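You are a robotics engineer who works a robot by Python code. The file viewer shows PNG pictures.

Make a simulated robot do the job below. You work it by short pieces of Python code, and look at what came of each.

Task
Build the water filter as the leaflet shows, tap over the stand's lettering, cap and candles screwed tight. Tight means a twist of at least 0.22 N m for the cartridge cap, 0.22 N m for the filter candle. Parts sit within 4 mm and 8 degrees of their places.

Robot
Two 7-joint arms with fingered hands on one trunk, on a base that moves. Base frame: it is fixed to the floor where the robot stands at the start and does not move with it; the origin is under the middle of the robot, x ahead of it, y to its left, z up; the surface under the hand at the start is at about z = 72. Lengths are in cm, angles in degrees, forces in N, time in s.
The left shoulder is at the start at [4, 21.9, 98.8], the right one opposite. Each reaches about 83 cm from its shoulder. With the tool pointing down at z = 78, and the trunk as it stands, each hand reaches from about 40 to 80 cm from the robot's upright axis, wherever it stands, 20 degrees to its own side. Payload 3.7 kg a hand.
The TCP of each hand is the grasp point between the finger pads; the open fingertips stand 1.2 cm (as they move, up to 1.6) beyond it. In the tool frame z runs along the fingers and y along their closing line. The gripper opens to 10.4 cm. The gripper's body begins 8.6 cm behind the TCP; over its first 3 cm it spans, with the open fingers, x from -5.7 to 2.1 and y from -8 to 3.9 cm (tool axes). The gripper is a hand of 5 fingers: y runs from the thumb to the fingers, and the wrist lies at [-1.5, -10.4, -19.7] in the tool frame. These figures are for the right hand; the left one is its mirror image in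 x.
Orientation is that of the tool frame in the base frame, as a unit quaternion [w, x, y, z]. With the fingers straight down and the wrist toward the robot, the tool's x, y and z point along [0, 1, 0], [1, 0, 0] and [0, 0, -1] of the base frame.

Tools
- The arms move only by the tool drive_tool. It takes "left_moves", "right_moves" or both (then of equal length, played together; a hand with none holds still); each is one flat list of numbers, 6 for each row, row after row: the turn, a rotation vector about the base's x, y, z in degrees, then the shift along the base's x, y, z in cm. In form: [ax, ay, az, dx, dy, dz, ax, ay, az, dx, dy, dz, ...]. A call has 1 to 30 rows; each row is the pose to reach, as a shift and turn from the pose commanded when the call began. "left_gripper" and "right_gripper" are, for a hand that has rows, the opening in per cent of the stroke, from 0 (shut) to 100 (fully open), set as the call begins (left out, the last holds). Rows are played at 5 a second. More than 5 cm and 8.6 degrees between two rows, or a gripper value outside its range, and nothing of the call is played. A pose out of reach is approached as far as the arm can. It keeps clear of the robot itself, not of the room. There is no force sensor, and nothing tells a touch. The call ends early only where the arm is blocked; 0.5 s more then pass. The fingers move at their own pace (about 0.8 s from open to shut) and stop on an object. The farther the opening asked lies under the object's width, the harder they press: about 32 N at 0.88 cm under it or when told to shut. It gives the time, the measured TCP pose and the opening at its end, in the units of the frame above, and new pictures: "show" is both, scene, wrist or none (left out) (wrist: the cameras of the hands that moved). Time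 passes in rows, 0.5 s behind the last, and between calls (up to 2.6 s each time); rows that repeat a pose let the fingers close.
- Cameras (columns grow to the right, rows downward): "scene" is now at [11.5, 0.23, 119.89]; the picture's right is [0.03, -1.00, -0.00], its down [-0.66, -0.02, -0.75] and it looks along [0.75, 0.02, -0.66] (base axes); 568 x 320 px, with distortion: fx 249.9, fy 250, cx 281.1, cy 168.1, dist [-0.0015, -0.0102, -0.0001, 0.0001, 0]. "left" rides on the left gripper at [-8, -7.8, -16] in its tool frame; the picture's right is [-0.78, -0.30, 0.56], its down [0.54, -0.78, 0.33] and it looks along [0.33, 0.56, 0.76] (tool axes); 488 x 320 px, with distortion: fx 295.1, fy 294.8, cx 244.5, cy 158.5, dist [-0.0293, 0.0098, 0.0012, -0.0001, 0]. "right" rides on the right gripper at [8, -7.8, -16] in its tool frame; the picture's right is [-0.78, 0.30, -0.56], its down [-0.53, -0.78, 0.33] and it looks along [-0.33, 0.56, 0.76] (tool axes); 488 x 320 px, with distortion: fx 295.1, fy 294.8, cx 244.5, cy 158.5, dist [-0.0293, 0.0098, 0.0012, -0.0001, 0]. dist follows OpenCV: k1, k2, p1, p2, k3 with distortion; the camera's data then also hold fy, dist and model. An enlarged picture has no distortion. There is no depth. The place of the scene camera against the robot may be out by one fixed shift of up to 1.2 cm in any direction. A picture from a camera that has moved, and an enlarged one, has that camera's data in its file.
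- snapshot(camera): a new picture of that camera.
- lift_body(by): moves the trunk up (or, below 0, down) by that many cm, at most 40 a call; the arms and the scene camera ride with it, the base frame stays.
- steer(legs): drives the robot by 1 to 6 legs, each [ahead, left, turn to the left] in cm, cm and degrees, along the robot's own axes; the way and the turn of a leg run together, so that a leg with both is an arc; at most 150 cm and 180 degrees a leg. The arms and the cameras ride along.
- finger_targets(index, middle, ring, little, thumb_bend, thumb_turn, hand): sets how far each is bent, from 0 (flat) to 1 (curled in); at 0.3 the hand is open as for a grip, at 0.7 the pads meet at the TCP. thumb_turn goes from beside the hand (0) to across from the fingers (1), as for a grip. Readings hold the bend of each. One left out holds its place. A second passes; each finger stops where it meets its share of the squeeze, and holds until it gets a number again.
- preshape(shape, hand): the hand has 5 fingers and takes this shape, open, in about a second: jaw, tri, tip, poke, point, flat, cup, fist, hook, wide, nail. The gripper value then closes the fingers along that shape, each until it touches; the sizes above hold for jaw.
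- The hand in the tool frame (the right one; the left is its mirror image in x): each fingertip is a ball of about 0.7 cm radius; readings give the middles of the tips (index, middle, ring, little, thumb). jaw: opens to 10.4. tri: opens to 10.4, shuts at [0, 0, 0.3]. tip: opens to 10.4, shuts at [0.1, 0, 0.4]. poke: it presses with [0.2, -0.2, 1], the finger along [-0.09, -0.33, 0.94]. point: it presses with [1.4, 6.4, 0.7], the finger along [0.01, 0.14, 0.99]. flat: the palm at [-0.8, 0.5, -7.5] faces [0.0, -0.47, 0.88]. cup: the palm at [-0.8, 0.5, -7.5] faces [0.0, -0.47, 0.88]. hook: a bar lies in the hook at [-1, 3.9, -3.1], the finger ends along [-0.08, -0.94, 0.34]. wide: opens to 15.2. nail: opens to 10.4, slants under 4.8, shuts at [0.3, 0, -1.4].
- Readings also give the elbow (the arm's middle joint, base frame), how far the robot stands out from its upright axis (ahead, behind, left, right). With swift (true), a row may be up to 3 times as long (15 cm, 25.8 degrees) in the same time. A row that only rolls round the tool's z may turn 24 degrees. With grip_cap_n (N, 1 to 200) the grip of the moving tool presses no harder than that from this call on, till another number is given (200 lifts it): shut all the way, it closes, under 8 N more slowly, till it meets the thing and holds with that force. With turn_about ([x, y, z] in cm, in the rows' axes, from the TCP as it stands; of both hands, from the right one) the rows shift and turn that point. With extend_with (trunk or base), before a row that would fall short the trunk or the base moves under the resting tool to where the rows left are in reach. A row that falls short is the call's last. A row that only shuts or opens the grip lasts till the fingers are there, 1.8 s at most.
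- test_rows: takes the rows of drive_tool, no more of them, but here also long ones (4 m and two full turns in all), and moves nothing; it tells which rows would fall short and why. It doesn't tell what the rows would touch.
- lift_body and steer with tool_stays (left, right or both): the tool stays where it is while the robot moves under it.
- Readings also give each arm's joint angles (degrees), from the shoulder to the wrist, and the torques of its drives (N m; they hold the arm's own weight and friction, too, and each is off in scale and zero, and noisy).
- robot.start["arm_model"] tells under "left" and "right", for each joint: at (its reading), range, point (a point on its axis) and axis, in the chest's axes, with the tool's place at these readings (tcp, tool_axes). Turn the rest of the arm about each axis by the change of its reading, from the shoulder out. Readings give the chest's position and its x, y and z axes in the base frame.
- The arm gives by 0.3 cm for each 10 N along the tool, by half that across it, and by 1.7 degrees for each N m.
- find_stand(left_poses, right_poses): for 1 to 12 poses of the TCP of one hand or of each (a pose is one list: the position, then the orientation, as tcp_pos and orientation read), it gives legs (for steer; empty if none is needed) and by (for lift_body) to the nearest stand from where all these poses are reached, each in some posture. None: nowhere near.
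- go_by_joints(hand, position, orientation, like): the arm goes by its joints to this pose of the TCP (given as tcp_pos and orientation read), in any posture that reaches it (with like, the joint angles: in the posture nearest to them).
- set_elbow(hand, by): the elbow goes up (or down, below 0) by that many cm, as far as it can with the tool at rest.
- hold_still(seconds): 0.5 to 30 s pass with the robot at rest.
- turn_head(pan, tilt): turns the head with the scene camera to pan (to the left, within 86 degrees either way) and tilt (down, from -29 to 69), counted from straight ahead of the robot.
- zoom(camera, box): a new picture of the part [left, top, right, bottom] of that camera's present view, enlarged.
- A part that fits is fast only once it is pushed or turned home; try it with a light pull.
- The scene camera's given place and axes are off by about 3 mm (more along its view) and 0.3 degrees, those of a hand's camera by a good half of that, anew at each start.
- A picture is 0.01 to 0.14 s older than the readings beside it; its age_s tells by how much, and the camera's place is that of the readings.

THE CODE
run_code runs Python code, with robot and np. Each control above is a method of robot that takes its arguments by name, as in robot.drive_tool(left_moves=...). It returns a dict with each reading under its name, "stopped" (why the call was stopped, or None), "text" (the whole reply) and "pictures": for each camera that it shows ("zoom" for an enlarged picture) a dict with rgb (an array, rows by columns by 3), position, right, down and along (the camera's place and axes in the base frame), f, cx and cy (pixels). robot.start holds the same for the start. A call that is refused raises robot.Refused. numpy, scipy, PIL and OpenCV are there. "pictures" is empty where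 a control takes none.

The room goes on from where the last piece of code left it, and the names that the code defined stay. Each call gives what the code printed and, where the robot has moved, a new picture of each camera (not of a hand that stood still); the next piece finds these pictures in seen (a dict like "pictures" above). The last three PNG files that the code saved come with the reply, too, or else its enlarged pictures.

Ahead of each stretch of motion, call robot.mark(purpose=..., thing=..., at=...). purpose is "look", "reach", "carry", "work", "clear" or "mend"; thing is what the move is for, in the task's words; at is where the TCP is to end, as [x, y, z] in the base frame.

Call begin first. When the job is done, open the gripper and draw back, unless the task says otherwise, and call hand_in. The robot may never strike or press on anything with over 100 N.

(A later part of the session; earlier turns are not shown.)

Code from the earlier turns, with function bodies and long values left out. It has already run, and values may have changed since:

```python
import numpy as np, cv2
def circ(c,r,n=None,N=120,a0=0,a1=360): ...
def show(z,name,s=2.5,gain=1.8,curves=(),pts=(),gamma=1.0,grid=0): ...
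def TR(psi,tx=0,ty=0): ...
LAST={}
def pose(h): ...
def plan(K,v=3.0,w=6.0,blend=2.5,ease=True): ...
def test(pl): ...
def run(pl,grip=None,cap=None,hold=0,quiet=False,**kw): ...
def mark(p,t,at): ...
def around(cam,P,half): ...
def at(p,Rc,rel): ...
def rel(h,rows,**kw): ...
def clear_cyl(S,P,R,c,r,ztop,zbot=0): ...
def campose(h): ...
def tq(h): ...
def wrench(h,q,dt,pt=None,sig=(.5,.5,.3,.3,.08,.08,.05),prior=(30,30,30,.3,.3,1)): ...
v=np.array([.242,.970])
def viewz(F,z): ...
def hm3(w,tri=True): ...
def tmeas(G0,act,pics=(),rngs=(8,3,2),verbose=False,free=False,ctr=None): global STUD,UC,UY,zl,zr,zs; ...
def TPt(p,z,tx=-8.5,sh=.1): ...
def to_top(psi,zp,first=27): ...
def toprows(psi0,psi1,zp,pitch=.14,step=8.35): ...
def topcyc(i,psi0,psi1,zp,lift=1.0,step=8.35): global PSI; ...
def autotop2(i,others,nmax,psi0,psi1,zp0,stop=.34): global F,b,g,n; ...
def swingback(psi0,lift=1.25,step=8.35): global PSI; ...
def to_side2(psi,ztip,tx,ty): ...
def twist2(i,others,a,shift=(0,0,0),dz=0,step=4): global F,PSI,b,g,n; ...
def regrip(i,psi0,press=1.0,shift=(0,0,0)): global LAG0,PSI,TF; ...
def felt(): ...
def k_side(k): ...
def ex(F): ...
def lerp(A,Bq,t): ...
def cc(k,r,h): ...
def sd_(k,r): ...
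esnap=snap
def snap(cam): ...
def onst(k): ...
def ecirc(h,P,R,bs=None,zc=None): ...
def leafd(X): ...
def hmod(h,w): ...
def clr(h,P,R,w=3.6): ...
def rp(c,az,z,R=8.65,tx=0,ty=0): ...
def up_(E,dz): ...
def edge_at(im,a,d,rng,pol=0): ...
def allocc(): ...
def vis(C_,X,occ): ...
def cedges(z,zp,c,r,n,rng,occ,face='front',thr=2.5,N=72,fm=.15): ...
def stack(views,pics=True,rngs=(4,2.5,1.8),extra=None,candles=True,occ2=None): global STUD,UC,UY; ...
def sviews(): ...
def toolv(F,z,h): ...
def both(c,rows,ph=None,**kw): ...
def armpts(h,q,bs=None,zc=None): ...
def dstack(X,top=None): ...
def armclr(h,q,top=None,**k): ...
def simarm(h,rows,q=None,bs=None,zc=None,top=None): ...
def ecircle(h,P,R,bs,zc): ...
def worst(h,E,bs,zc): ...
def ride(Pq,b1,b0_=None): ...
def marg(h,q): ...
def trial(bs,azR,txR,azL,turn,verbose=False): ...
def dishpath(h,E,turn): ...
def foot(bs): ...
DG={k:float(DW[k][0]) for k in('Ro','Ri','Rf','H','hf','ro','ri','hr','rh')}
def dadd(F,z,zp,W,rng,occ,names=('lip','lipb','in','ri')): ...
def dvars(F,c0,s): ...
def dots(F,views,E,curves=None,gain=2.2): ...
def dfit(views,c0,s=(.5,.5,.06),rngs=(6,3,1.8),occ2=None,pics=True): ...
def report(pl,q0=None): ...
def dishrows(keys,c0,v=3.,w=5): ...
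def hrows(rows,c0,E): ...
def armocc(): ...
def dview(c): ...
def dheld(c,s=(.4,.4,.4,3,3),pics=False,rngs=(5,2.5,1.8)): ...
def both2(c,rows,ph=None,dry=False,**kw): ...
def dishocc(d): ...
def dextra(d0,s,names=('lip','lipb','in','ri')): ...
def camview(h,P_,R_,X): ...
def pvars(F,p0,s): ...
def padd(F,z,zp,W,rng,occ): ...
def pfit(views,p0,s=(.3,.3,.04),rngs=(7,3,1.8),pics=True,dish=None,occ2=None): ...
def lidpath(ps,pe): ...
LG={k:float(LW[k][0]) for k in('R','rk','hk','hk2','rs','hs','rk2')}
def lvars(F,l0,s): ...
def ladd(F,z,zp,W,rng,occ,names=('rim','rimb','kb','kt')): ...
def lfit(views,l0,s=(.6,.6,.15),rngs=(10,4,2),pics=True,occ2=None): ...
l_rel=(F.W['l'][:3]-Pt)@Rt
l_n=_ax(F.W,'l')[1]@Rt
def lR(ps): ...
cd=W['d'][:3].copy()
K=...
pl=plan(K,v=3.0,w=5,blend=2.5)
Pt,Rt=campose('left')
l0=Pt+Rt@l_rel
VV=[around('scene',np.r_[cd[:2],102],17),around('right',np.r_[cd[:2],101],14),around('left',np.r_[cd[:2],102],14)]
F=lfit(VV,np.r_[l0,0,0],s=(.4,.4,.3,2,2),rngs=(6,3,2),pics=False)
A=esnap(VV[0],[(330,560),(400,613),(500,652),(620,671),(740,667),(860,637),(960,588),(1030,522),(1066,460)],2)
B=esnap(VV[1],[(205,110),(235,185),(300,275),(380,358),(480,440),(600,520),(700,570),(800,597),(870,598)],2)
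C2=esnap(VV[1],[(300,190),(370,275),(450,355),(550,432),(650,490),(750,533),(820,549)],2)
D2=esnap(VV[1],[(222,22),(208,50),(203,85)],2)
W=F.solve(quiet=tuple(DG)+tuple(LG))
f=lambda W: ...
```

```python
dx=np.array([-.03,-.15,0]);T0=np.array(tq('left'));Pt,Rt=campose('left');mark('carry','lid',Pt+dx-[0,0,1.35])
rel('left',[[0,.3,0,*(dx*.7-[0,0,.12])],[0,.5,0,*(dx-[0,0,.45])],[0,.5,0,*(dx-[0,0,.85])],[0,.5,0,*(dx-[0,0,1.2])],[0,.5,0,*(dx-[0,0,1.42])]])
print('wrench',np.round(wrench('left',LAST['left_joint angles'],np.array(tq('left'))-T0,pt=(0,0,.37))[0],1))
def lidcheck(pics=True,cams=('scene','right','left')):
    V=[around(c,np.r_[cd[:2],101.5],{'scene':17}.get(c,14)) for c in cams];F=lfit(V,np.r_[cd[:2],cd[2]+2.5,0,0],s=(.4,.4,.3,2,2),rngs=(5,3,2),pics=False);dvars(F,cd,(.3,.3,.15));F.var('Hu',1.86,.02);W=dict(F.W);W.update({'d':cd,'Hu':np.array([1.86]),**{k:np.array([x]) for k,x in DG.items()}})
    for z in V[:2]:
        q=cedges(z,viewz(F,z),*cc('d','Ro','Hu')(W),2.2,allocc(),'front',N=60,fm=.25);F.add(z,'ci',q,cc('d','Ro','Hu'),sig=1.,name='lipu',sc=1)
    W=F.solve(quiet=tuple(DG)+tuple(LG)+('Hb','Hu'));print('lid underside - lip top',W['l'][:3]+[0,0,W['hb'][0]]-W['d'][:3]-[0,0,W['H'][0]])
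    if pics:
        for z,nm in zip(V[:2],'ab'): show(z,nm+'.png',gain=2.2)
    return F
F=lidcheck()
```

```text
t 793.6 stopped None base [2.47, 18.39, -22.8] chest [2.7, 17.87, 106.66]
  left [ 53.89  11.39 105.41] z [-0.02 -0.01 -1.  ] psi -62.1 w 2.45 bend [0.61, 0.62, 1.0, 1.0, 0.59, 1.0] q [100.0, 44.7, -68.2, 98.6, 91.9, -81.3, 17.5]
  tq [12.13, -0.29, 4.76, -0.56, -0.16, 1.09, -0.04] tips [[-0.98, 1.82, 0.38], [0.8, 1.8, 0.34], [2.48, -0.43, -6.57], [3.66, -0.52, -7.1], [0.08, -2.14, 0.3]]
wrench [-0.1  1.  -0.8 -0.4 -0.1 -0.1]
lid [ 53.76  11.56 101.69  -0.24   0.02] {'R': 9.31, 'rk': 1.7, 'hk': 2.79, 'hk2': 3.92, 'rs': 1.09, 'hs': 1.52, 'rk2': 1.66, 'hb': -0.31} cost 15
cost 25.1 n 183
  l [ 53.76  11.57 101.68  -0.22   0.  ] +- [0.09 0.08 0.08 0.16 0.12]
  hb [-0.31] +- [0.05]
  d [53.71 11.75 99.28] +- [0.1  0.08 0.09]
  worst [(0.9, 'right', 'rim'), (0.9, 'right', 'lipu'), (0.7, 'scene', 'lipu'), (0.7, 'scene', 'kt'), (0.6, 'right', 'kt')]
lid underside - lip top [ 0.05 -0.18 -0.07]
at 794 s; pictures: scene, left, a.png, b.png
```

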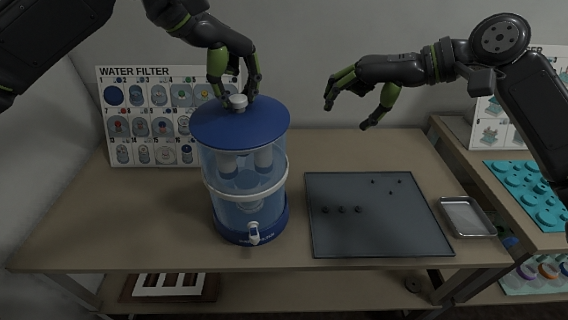

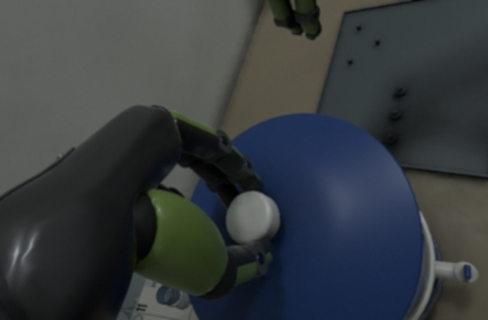

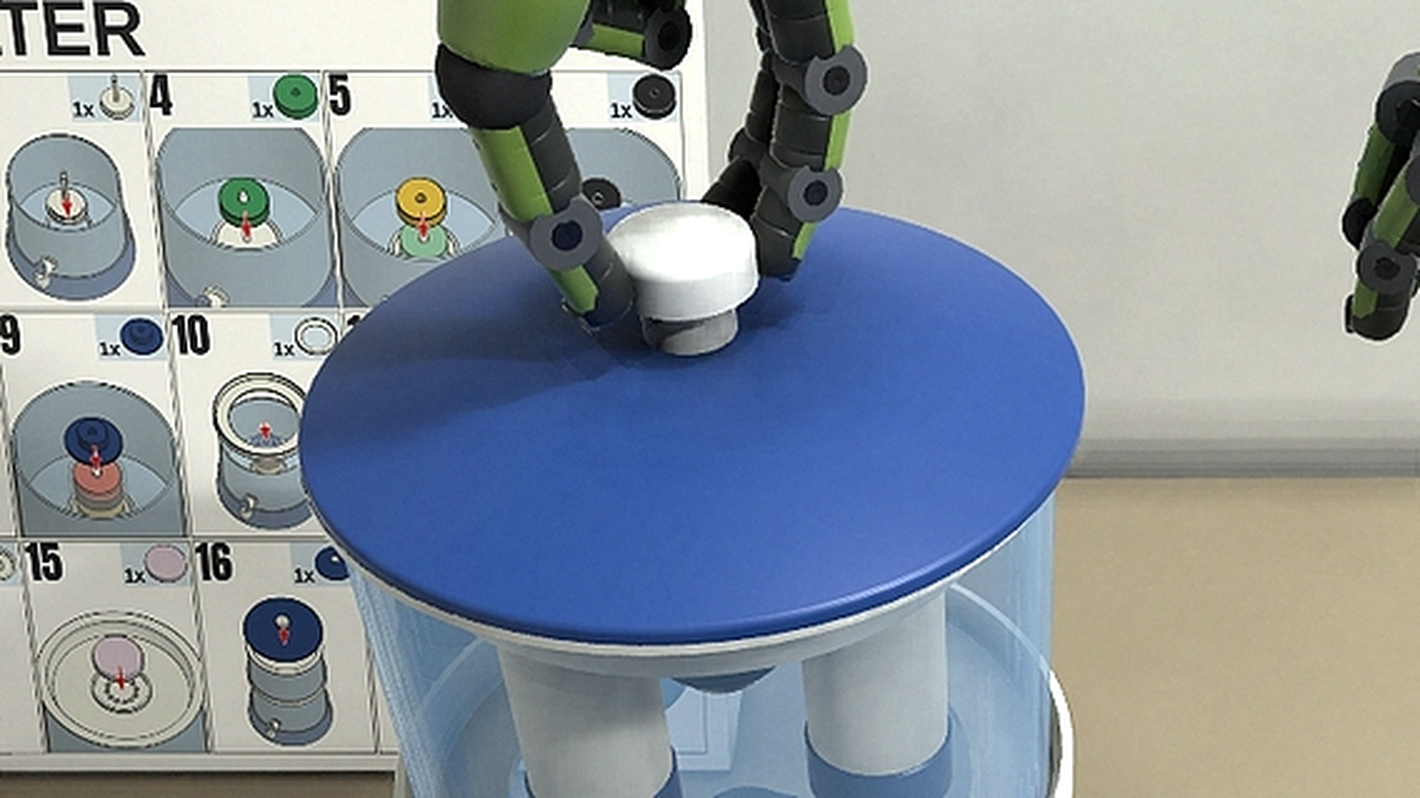

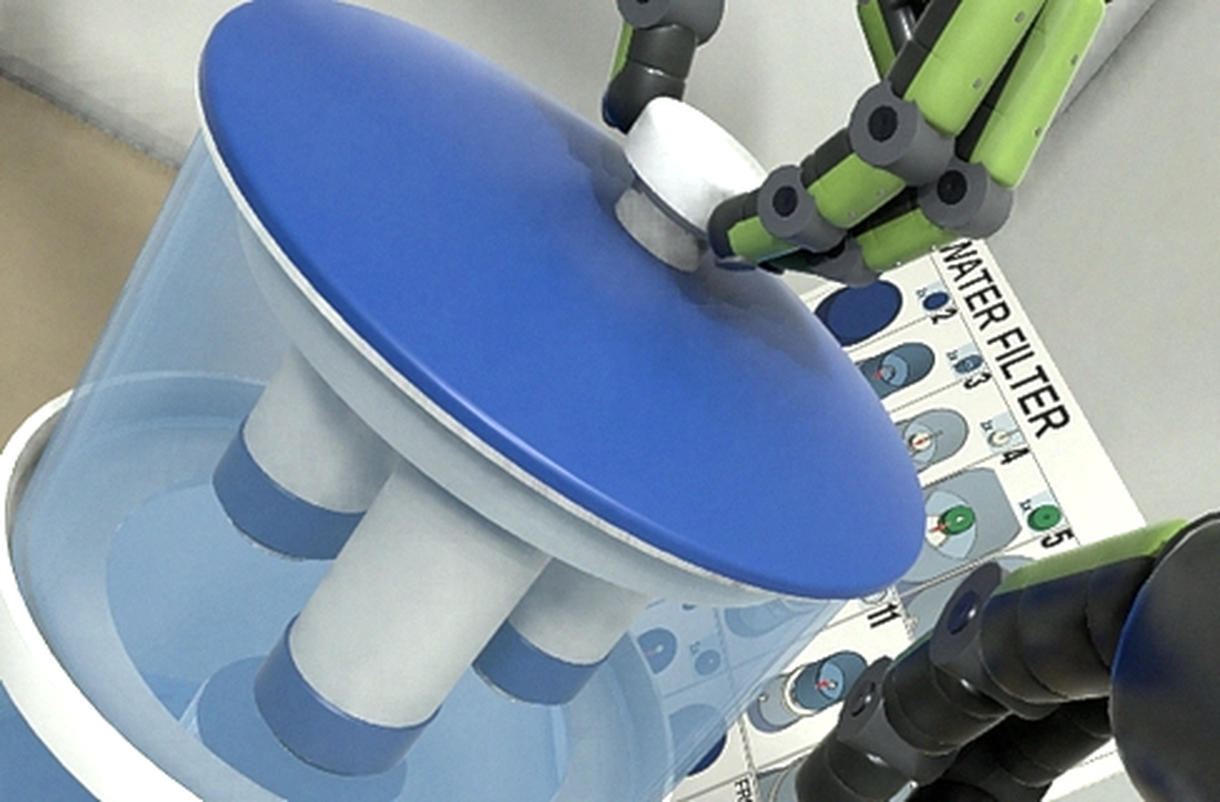

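```python
mark('work','lid',pose('left')[0]-[0,0,.2]);lz=F.W['l'][2]-F.W['d'][2]
rel('left',[[0,.06,-.1],[0,.06,-.35],[0,.06,-.6]])
print('wrench',np.round(wrench('left',LAST['left_joint angles'],np.array(tq('left'))-T0,pt=(0,0,.37))[0],1))
F=lidcheck();print('sank by %.2f'%(lz-(F.W['l'][2]-F.W['d'][2])))
```

```text
t 794.6 stopped None base [2.47, 18.39, -22.8] chest [2.63, 17.96, 106.71]
  left [ 53.86  11.55 105.18] z [-0.02 -0.02 -1.  ] psi -62.1 w 2.51 bend [0.61, 0.62, 1.0, 1.0, 0.59, 1.0] q [99.6, 44.9, -68.1, 98.6, 92.0, -81.0, 17.4]
  tq [9.19, -1.55, 2.25, -0.93, 0.03, -0.19, -0.02] tips [[-0.9, 1.73, 0.38], [0.85, 1.78, 0.36], [2.48, -0.43, -6.57], [3.66, -0.52, -7.1], [0.08, -2.14, 0.3]]
wrench [ 0.1  1.2 -6.   0.2  0.2 -0. ]
lid [ 53.68  11.6  101.71  -0.15  -0.08] {'R': 9.3, 'rk': 1.7, 'hk': 2.78, 'hk2': 3.9, 'rs': 1.09, 'hs': 1.52, 'rk2': 1.66, 'hb': -0.31} cost 18
cost 27.9 n 184
  l [ 53.67  11.61 101.7   -0.14  -0.09] +- [0.09 0.08 0.08 0.17 0.12]
  hb [-0.32] +- [0.05]
  d [53.7  11.77 99.29] +- [0.1  0.08 0.09]
  worst [(1.2, 'right', 'kt'), (0.9, 'scene', 'lipu'), (0.8, 'scene', 'kt'), (0.8, 'right', 'rim'), (0.8, 'right', 'lipu')]
lid underside - lip top [-0.03 -0.17 -0.07]
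sank by -0.01
at 795 s; pictures: scene, a.png, b.png
```

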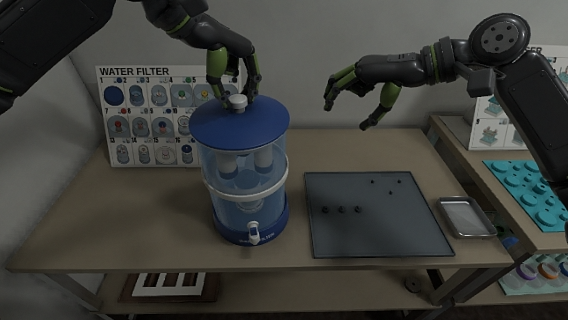

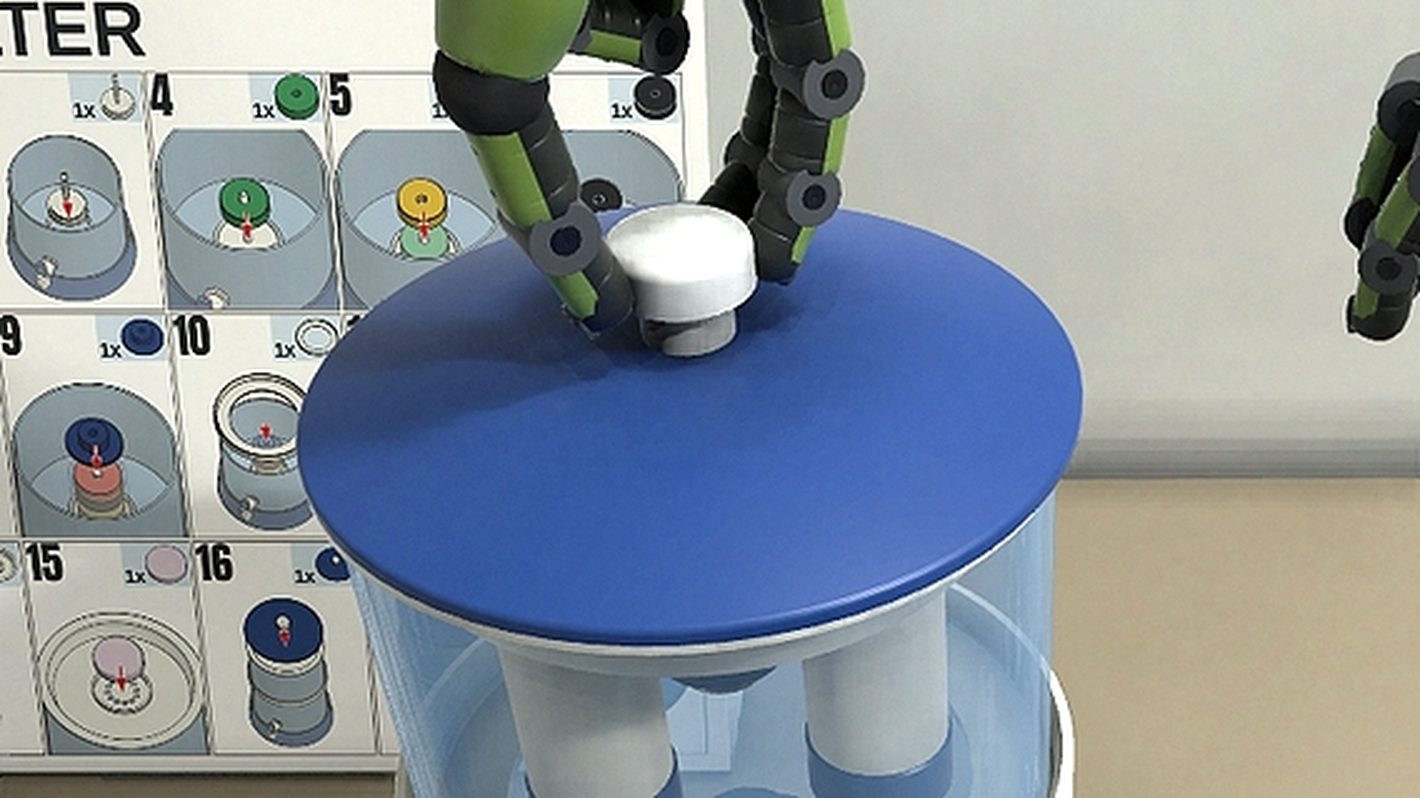

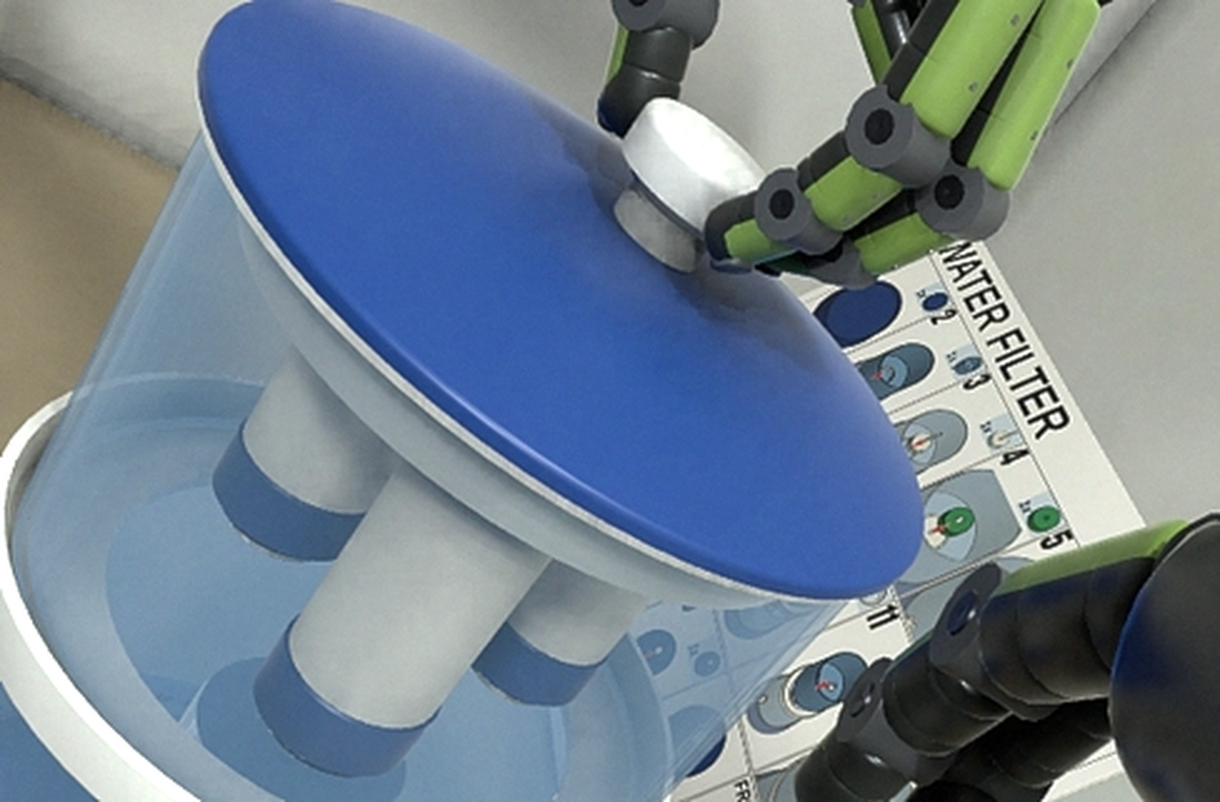

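```python
Pl,Rl=pose('left');P,R=pose('right')
EL_=(np.array([52,33,106.]),TR(-70,-14,0));ER_=(np.array([44,-15,100.]),TR(50,-20,0))
pll=plan({'left':[(Pl+[0,0,.4],Rl),(Pl+[0,0,4.5],Rl),(np.array([53,22,110.]),TR(-66,-7,0)),EL_]},v=3,w=5,blend=2)['left'];pll=[(Pl+[0,0,.3],Rl),(Pl+[0,0,.5],Rl)]+[(p+[0,0,.5*max(0,1-j/4)],q) for j,(p,q) in enumerate(pll)]
pr=plan({'right':[ER_]},v=1.3,w=3)['right'];pl={'left':pll,'right':pr+[pr[-1]]*(len(pll)-len(pr))};print(len(pll),len(pr));t_=test(pl);print(t_[:30]);report(pl)
Sl=hm3(7.3)*[-1,1,1,1];print([round(float(min(clear_cyl(Sl,p,q,cd,1.75,105.65),clear_cyl(Sl,p,q,cd,9.3,103.2))),1) for p,q in pll])
```

```text
13 10
every row is in reach
left fin
left arm-stack [20, 20, 21, 23, 24, 24, 24, 25, 26, 27, 28, 29, 29] worst 13.2 | v [56, 56, 56, 56, 57, 59, 62, 64, 66, 68, 69, 70, 70] worst 70.3 | marg [34, 33, 33, 31, 30, 30, 31, 33, 35, 35, 34, 34, 34] err 0.01
   hand-stack [3, 4, 4, 6, 8, 8, 8, 8, 7, 7, 8, 10, 10] {'leaf': 35.8, 'stack': 10.0, 'knob': 35.7, 'lid': 34.4}
right arm-stack [27, 27, 28, 29, 30, 30, 31, 32, 33, 33, 33, 33, 33] worst 31.9 | v  worst -17.3 | marg [43, 43, 42, 42, 42, 42, 42, 42, 41, 41, 41, 41, 41] err 0.02
   hand-stack [8, 9, 10, 10, 12, 12, 14, 14, 15, 15, 15, 15, 15] {'leaf': 42.1, 'stack': 15.3, 'knob': 70.8, 'lid': 65.1}
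[1.1, 1.3, 1.5, 2.5, 3.4, 3.5, 3.7, 5.1, 5.4, 4.9, 5.8, 7.1, 7.7]
at 795 s; pictures: scene
```

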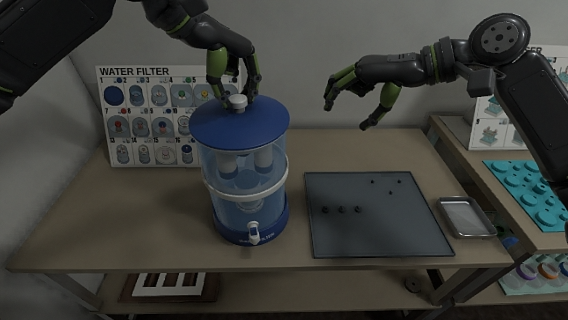

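```python
assert t_.startswith('every row')
mark('clear','lid',EL_[0]);r=run(pl,grip={'left':72,'right':72});print(np.array(LAST['left_elbow'][:2])@v)
def lextra(l0):
    def f(F,z,zp,W,rng,occ):
        if 'l' not in F.S: lvars(F,l0,(.4,.4,.3,2,2));F.V0=None
        W_=W if 'l' in W else {'l':np.array(l0,float),'hb':np.array([-.31]),**{k:np.array([x]) for k,x in LG.items()}}
        return ladd(F,z,zp,W_,rng,allocc(),('rimb','kb','kt'))
    return f
VV=[around('scene',np.r_[cd[:2]-[1,0],91],38),around('right',np.r_[cd[:2],91],30),around('left',np.r_[cd[:2],91],30)]
LO=np.vstack([dishocc(cd),dishocc(cd+[0,0,.8])])
F=stack(VV,candles=True,extra=lextra(np.r_[53.68,11.6,101.7,0,0]),occ2=LO,rngs=(5,3,1.8),pics=False);W=F.W;print('lid',W['l'],'lid-stand',W['l'][:3]-W['s'])
for z,nm in zip(VV,'abc'): show(z,nm+'.png',gain=2.1)
```

```text
t 797.5 stopped None base [2.47, 18.39, -22.8] chest [2.65, 18.11, 106.96]
  left [ 52.01  33.12 105.48] z [ 0.08 -0.23 -0.97] psi -69.9 w 7.56 bend [0.41, 0.41, 0.95, 0.96, 0.41, 0.99] q [85.7, 88.5, -55.1, 110.0, 119.8, -70.9, -20.9]
  right [ 44.07 -14.87  99.87] z [ 0.22  0.27 -0.94] psi 50.8 w 7.6 bend [0.41, 0.42, 0.95, 0.96, 0.41, 0.99] q [68.8, 46.4, -42.8, 92.7, 107.0, -72.9, -33.2]
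69.97088
stand [53.8  11.59 72.07] ring-stand [-0.04 -0.1  16.46] upper-stand [-0.17  0.14 16.95] upper-ring z 0.49 yaw 116.6 cost 976
lid [ 53.9   11.46 101.65  -0.65  -1.15] lid-stand [ 0.09 -0.14 29.59]
at 798 s; pictures: scene, right, left, a.png, b.png, c.png
```

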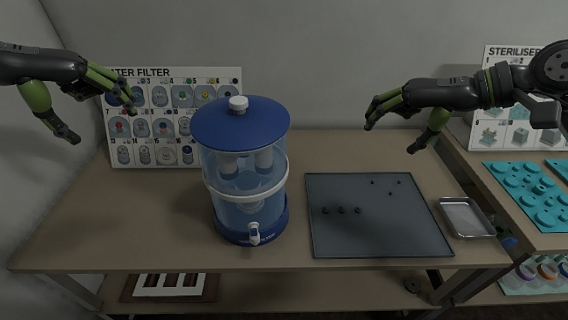

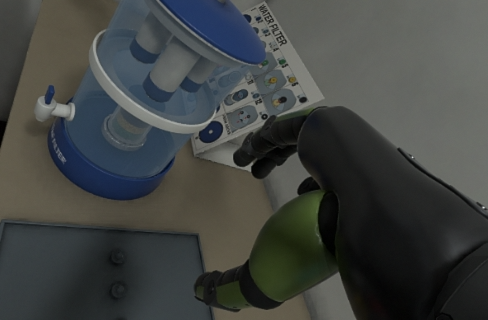

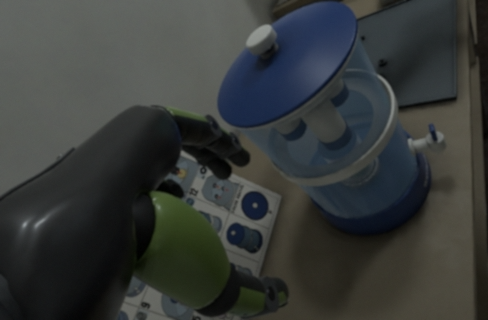

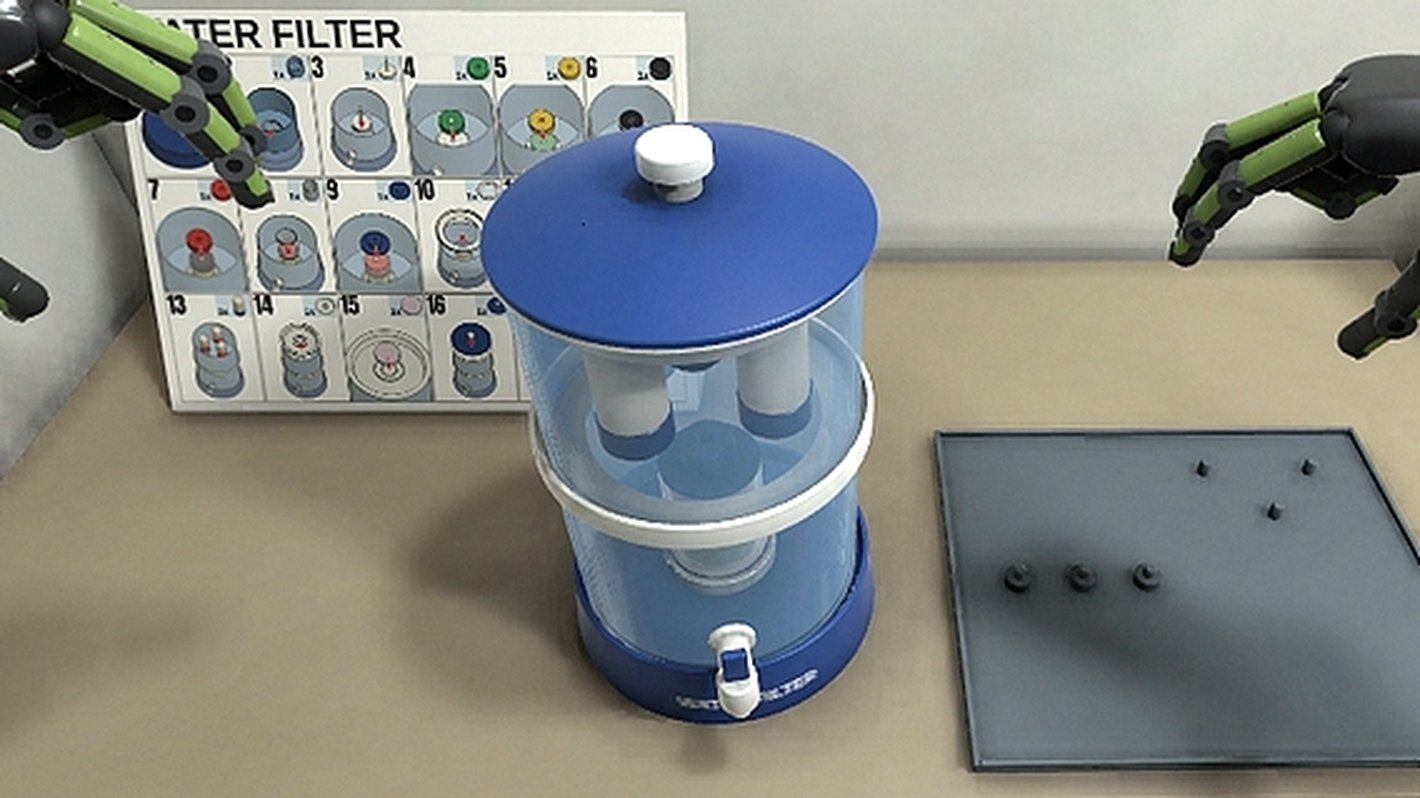

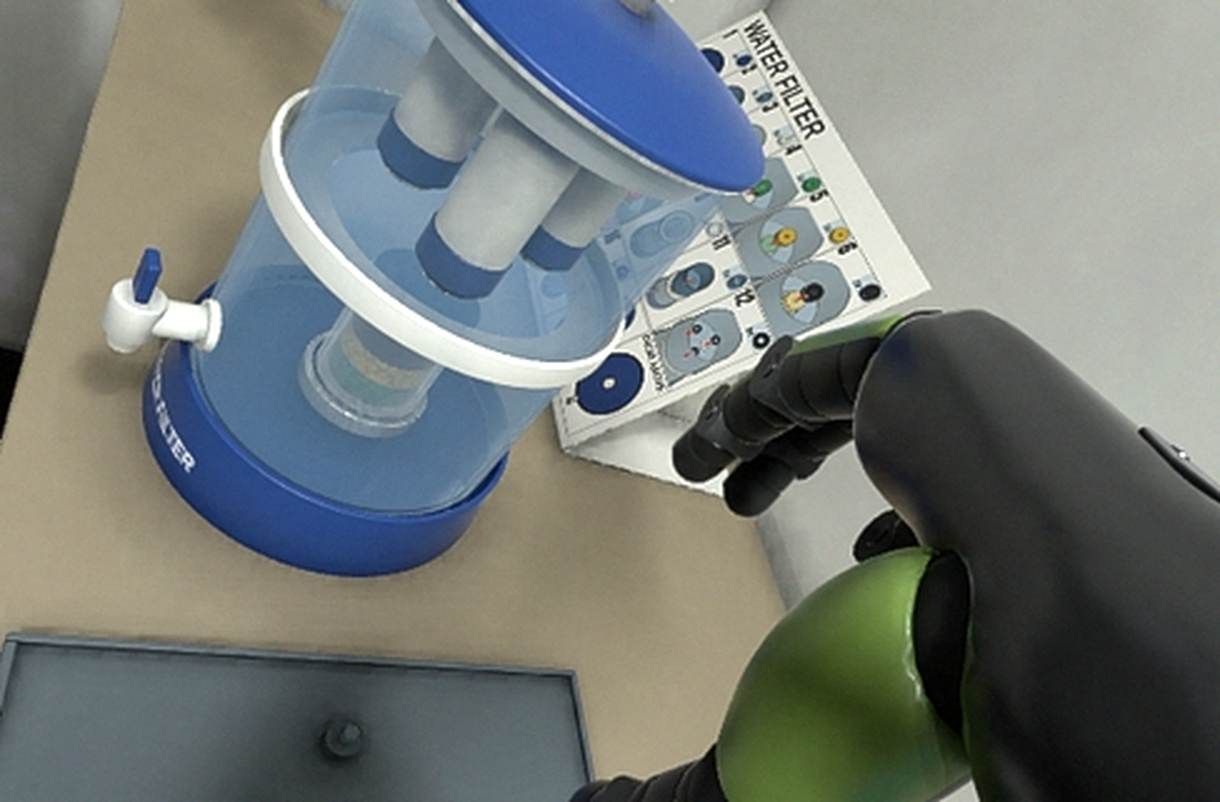

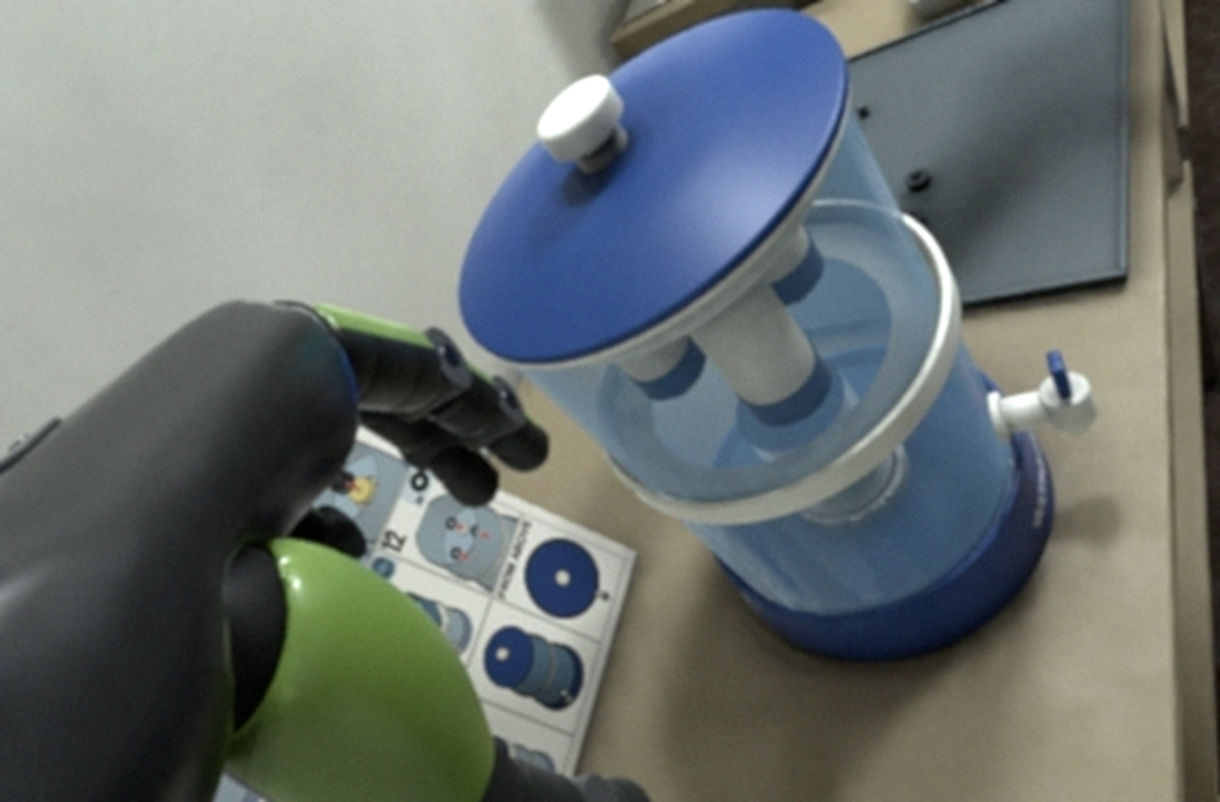

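```python
r = robot.snapshot(camera="scene")
print(r["text"][:1500])
from PIL import Image
Image.fromarray(r["pictures"]["scene"]["rgb"]).resize((1136,640), Image.LANCZOS).save("final_scene.png")
r2 = robot.snapshot(camera="right")
Image.fromarray(r2["pictures"]["right"]["rgb"]).resize((976,640), Image.LANCZOS).save("final_right.png")
r3 = robot.snapshot(camera="left")
Image.fromarray(r3["pictures"]["left"]["rgb"]).resize((976,640), Image.LANCZOS).save("final_left.png")
```

```text
taken
at 798 s; pictures: final_scene.png, final_right.png, final_left.png
```

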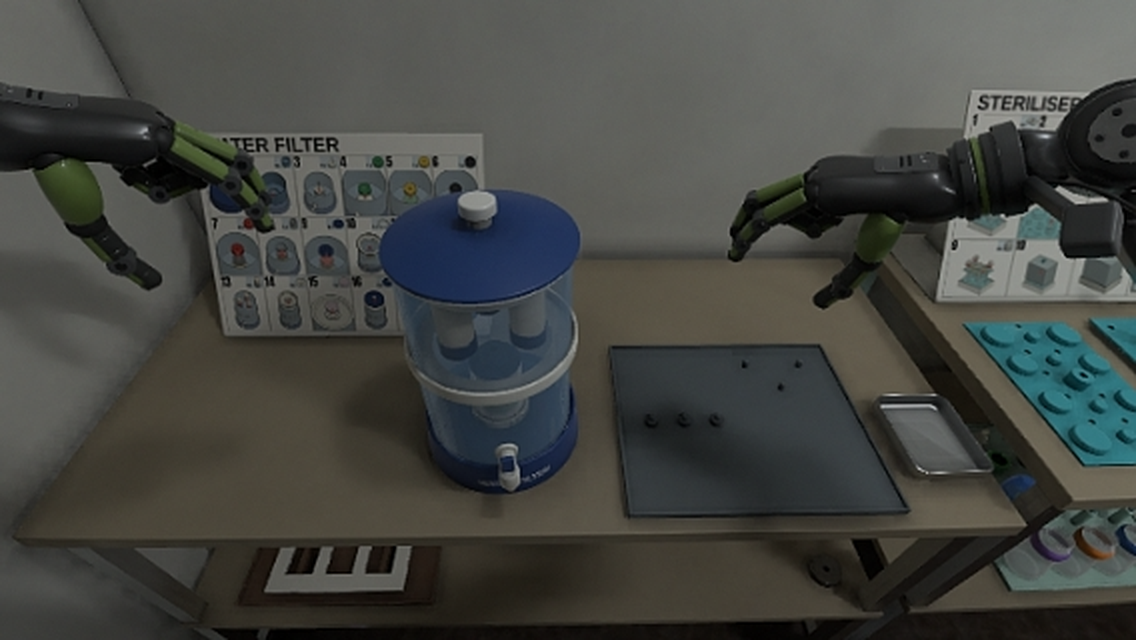

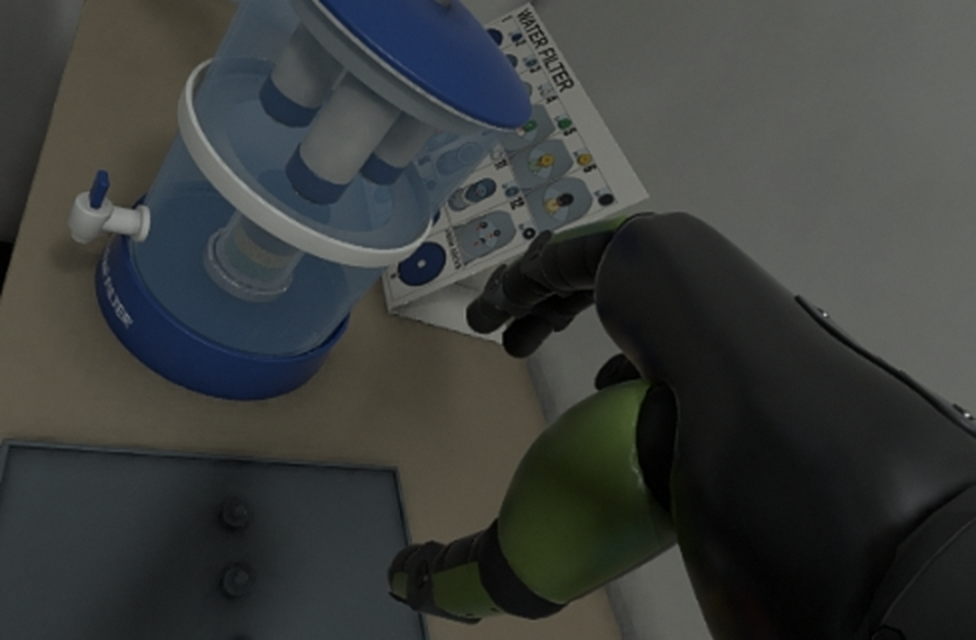

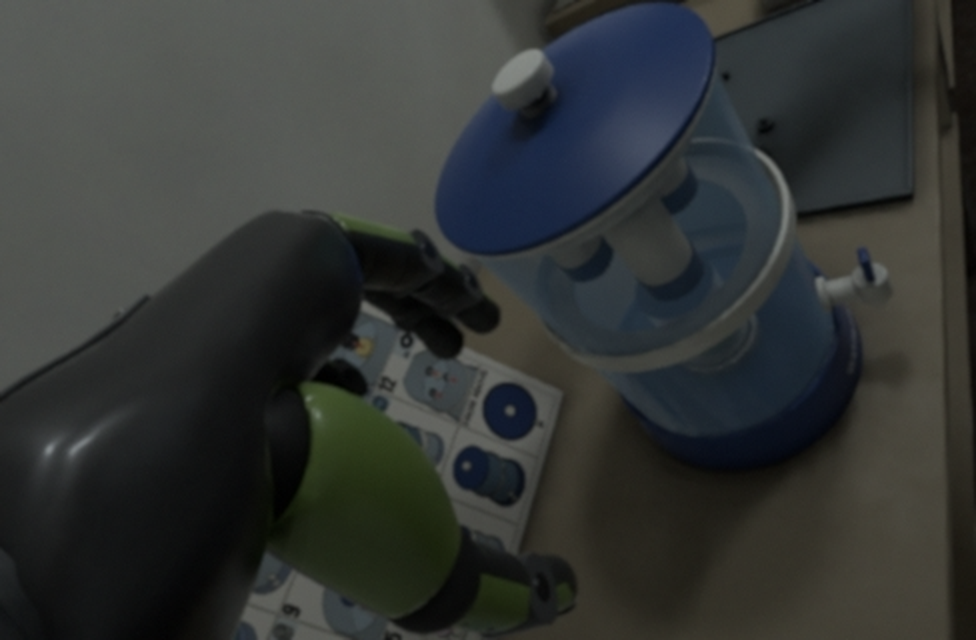

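Request:
hand_in()

```text
Handed in.
```

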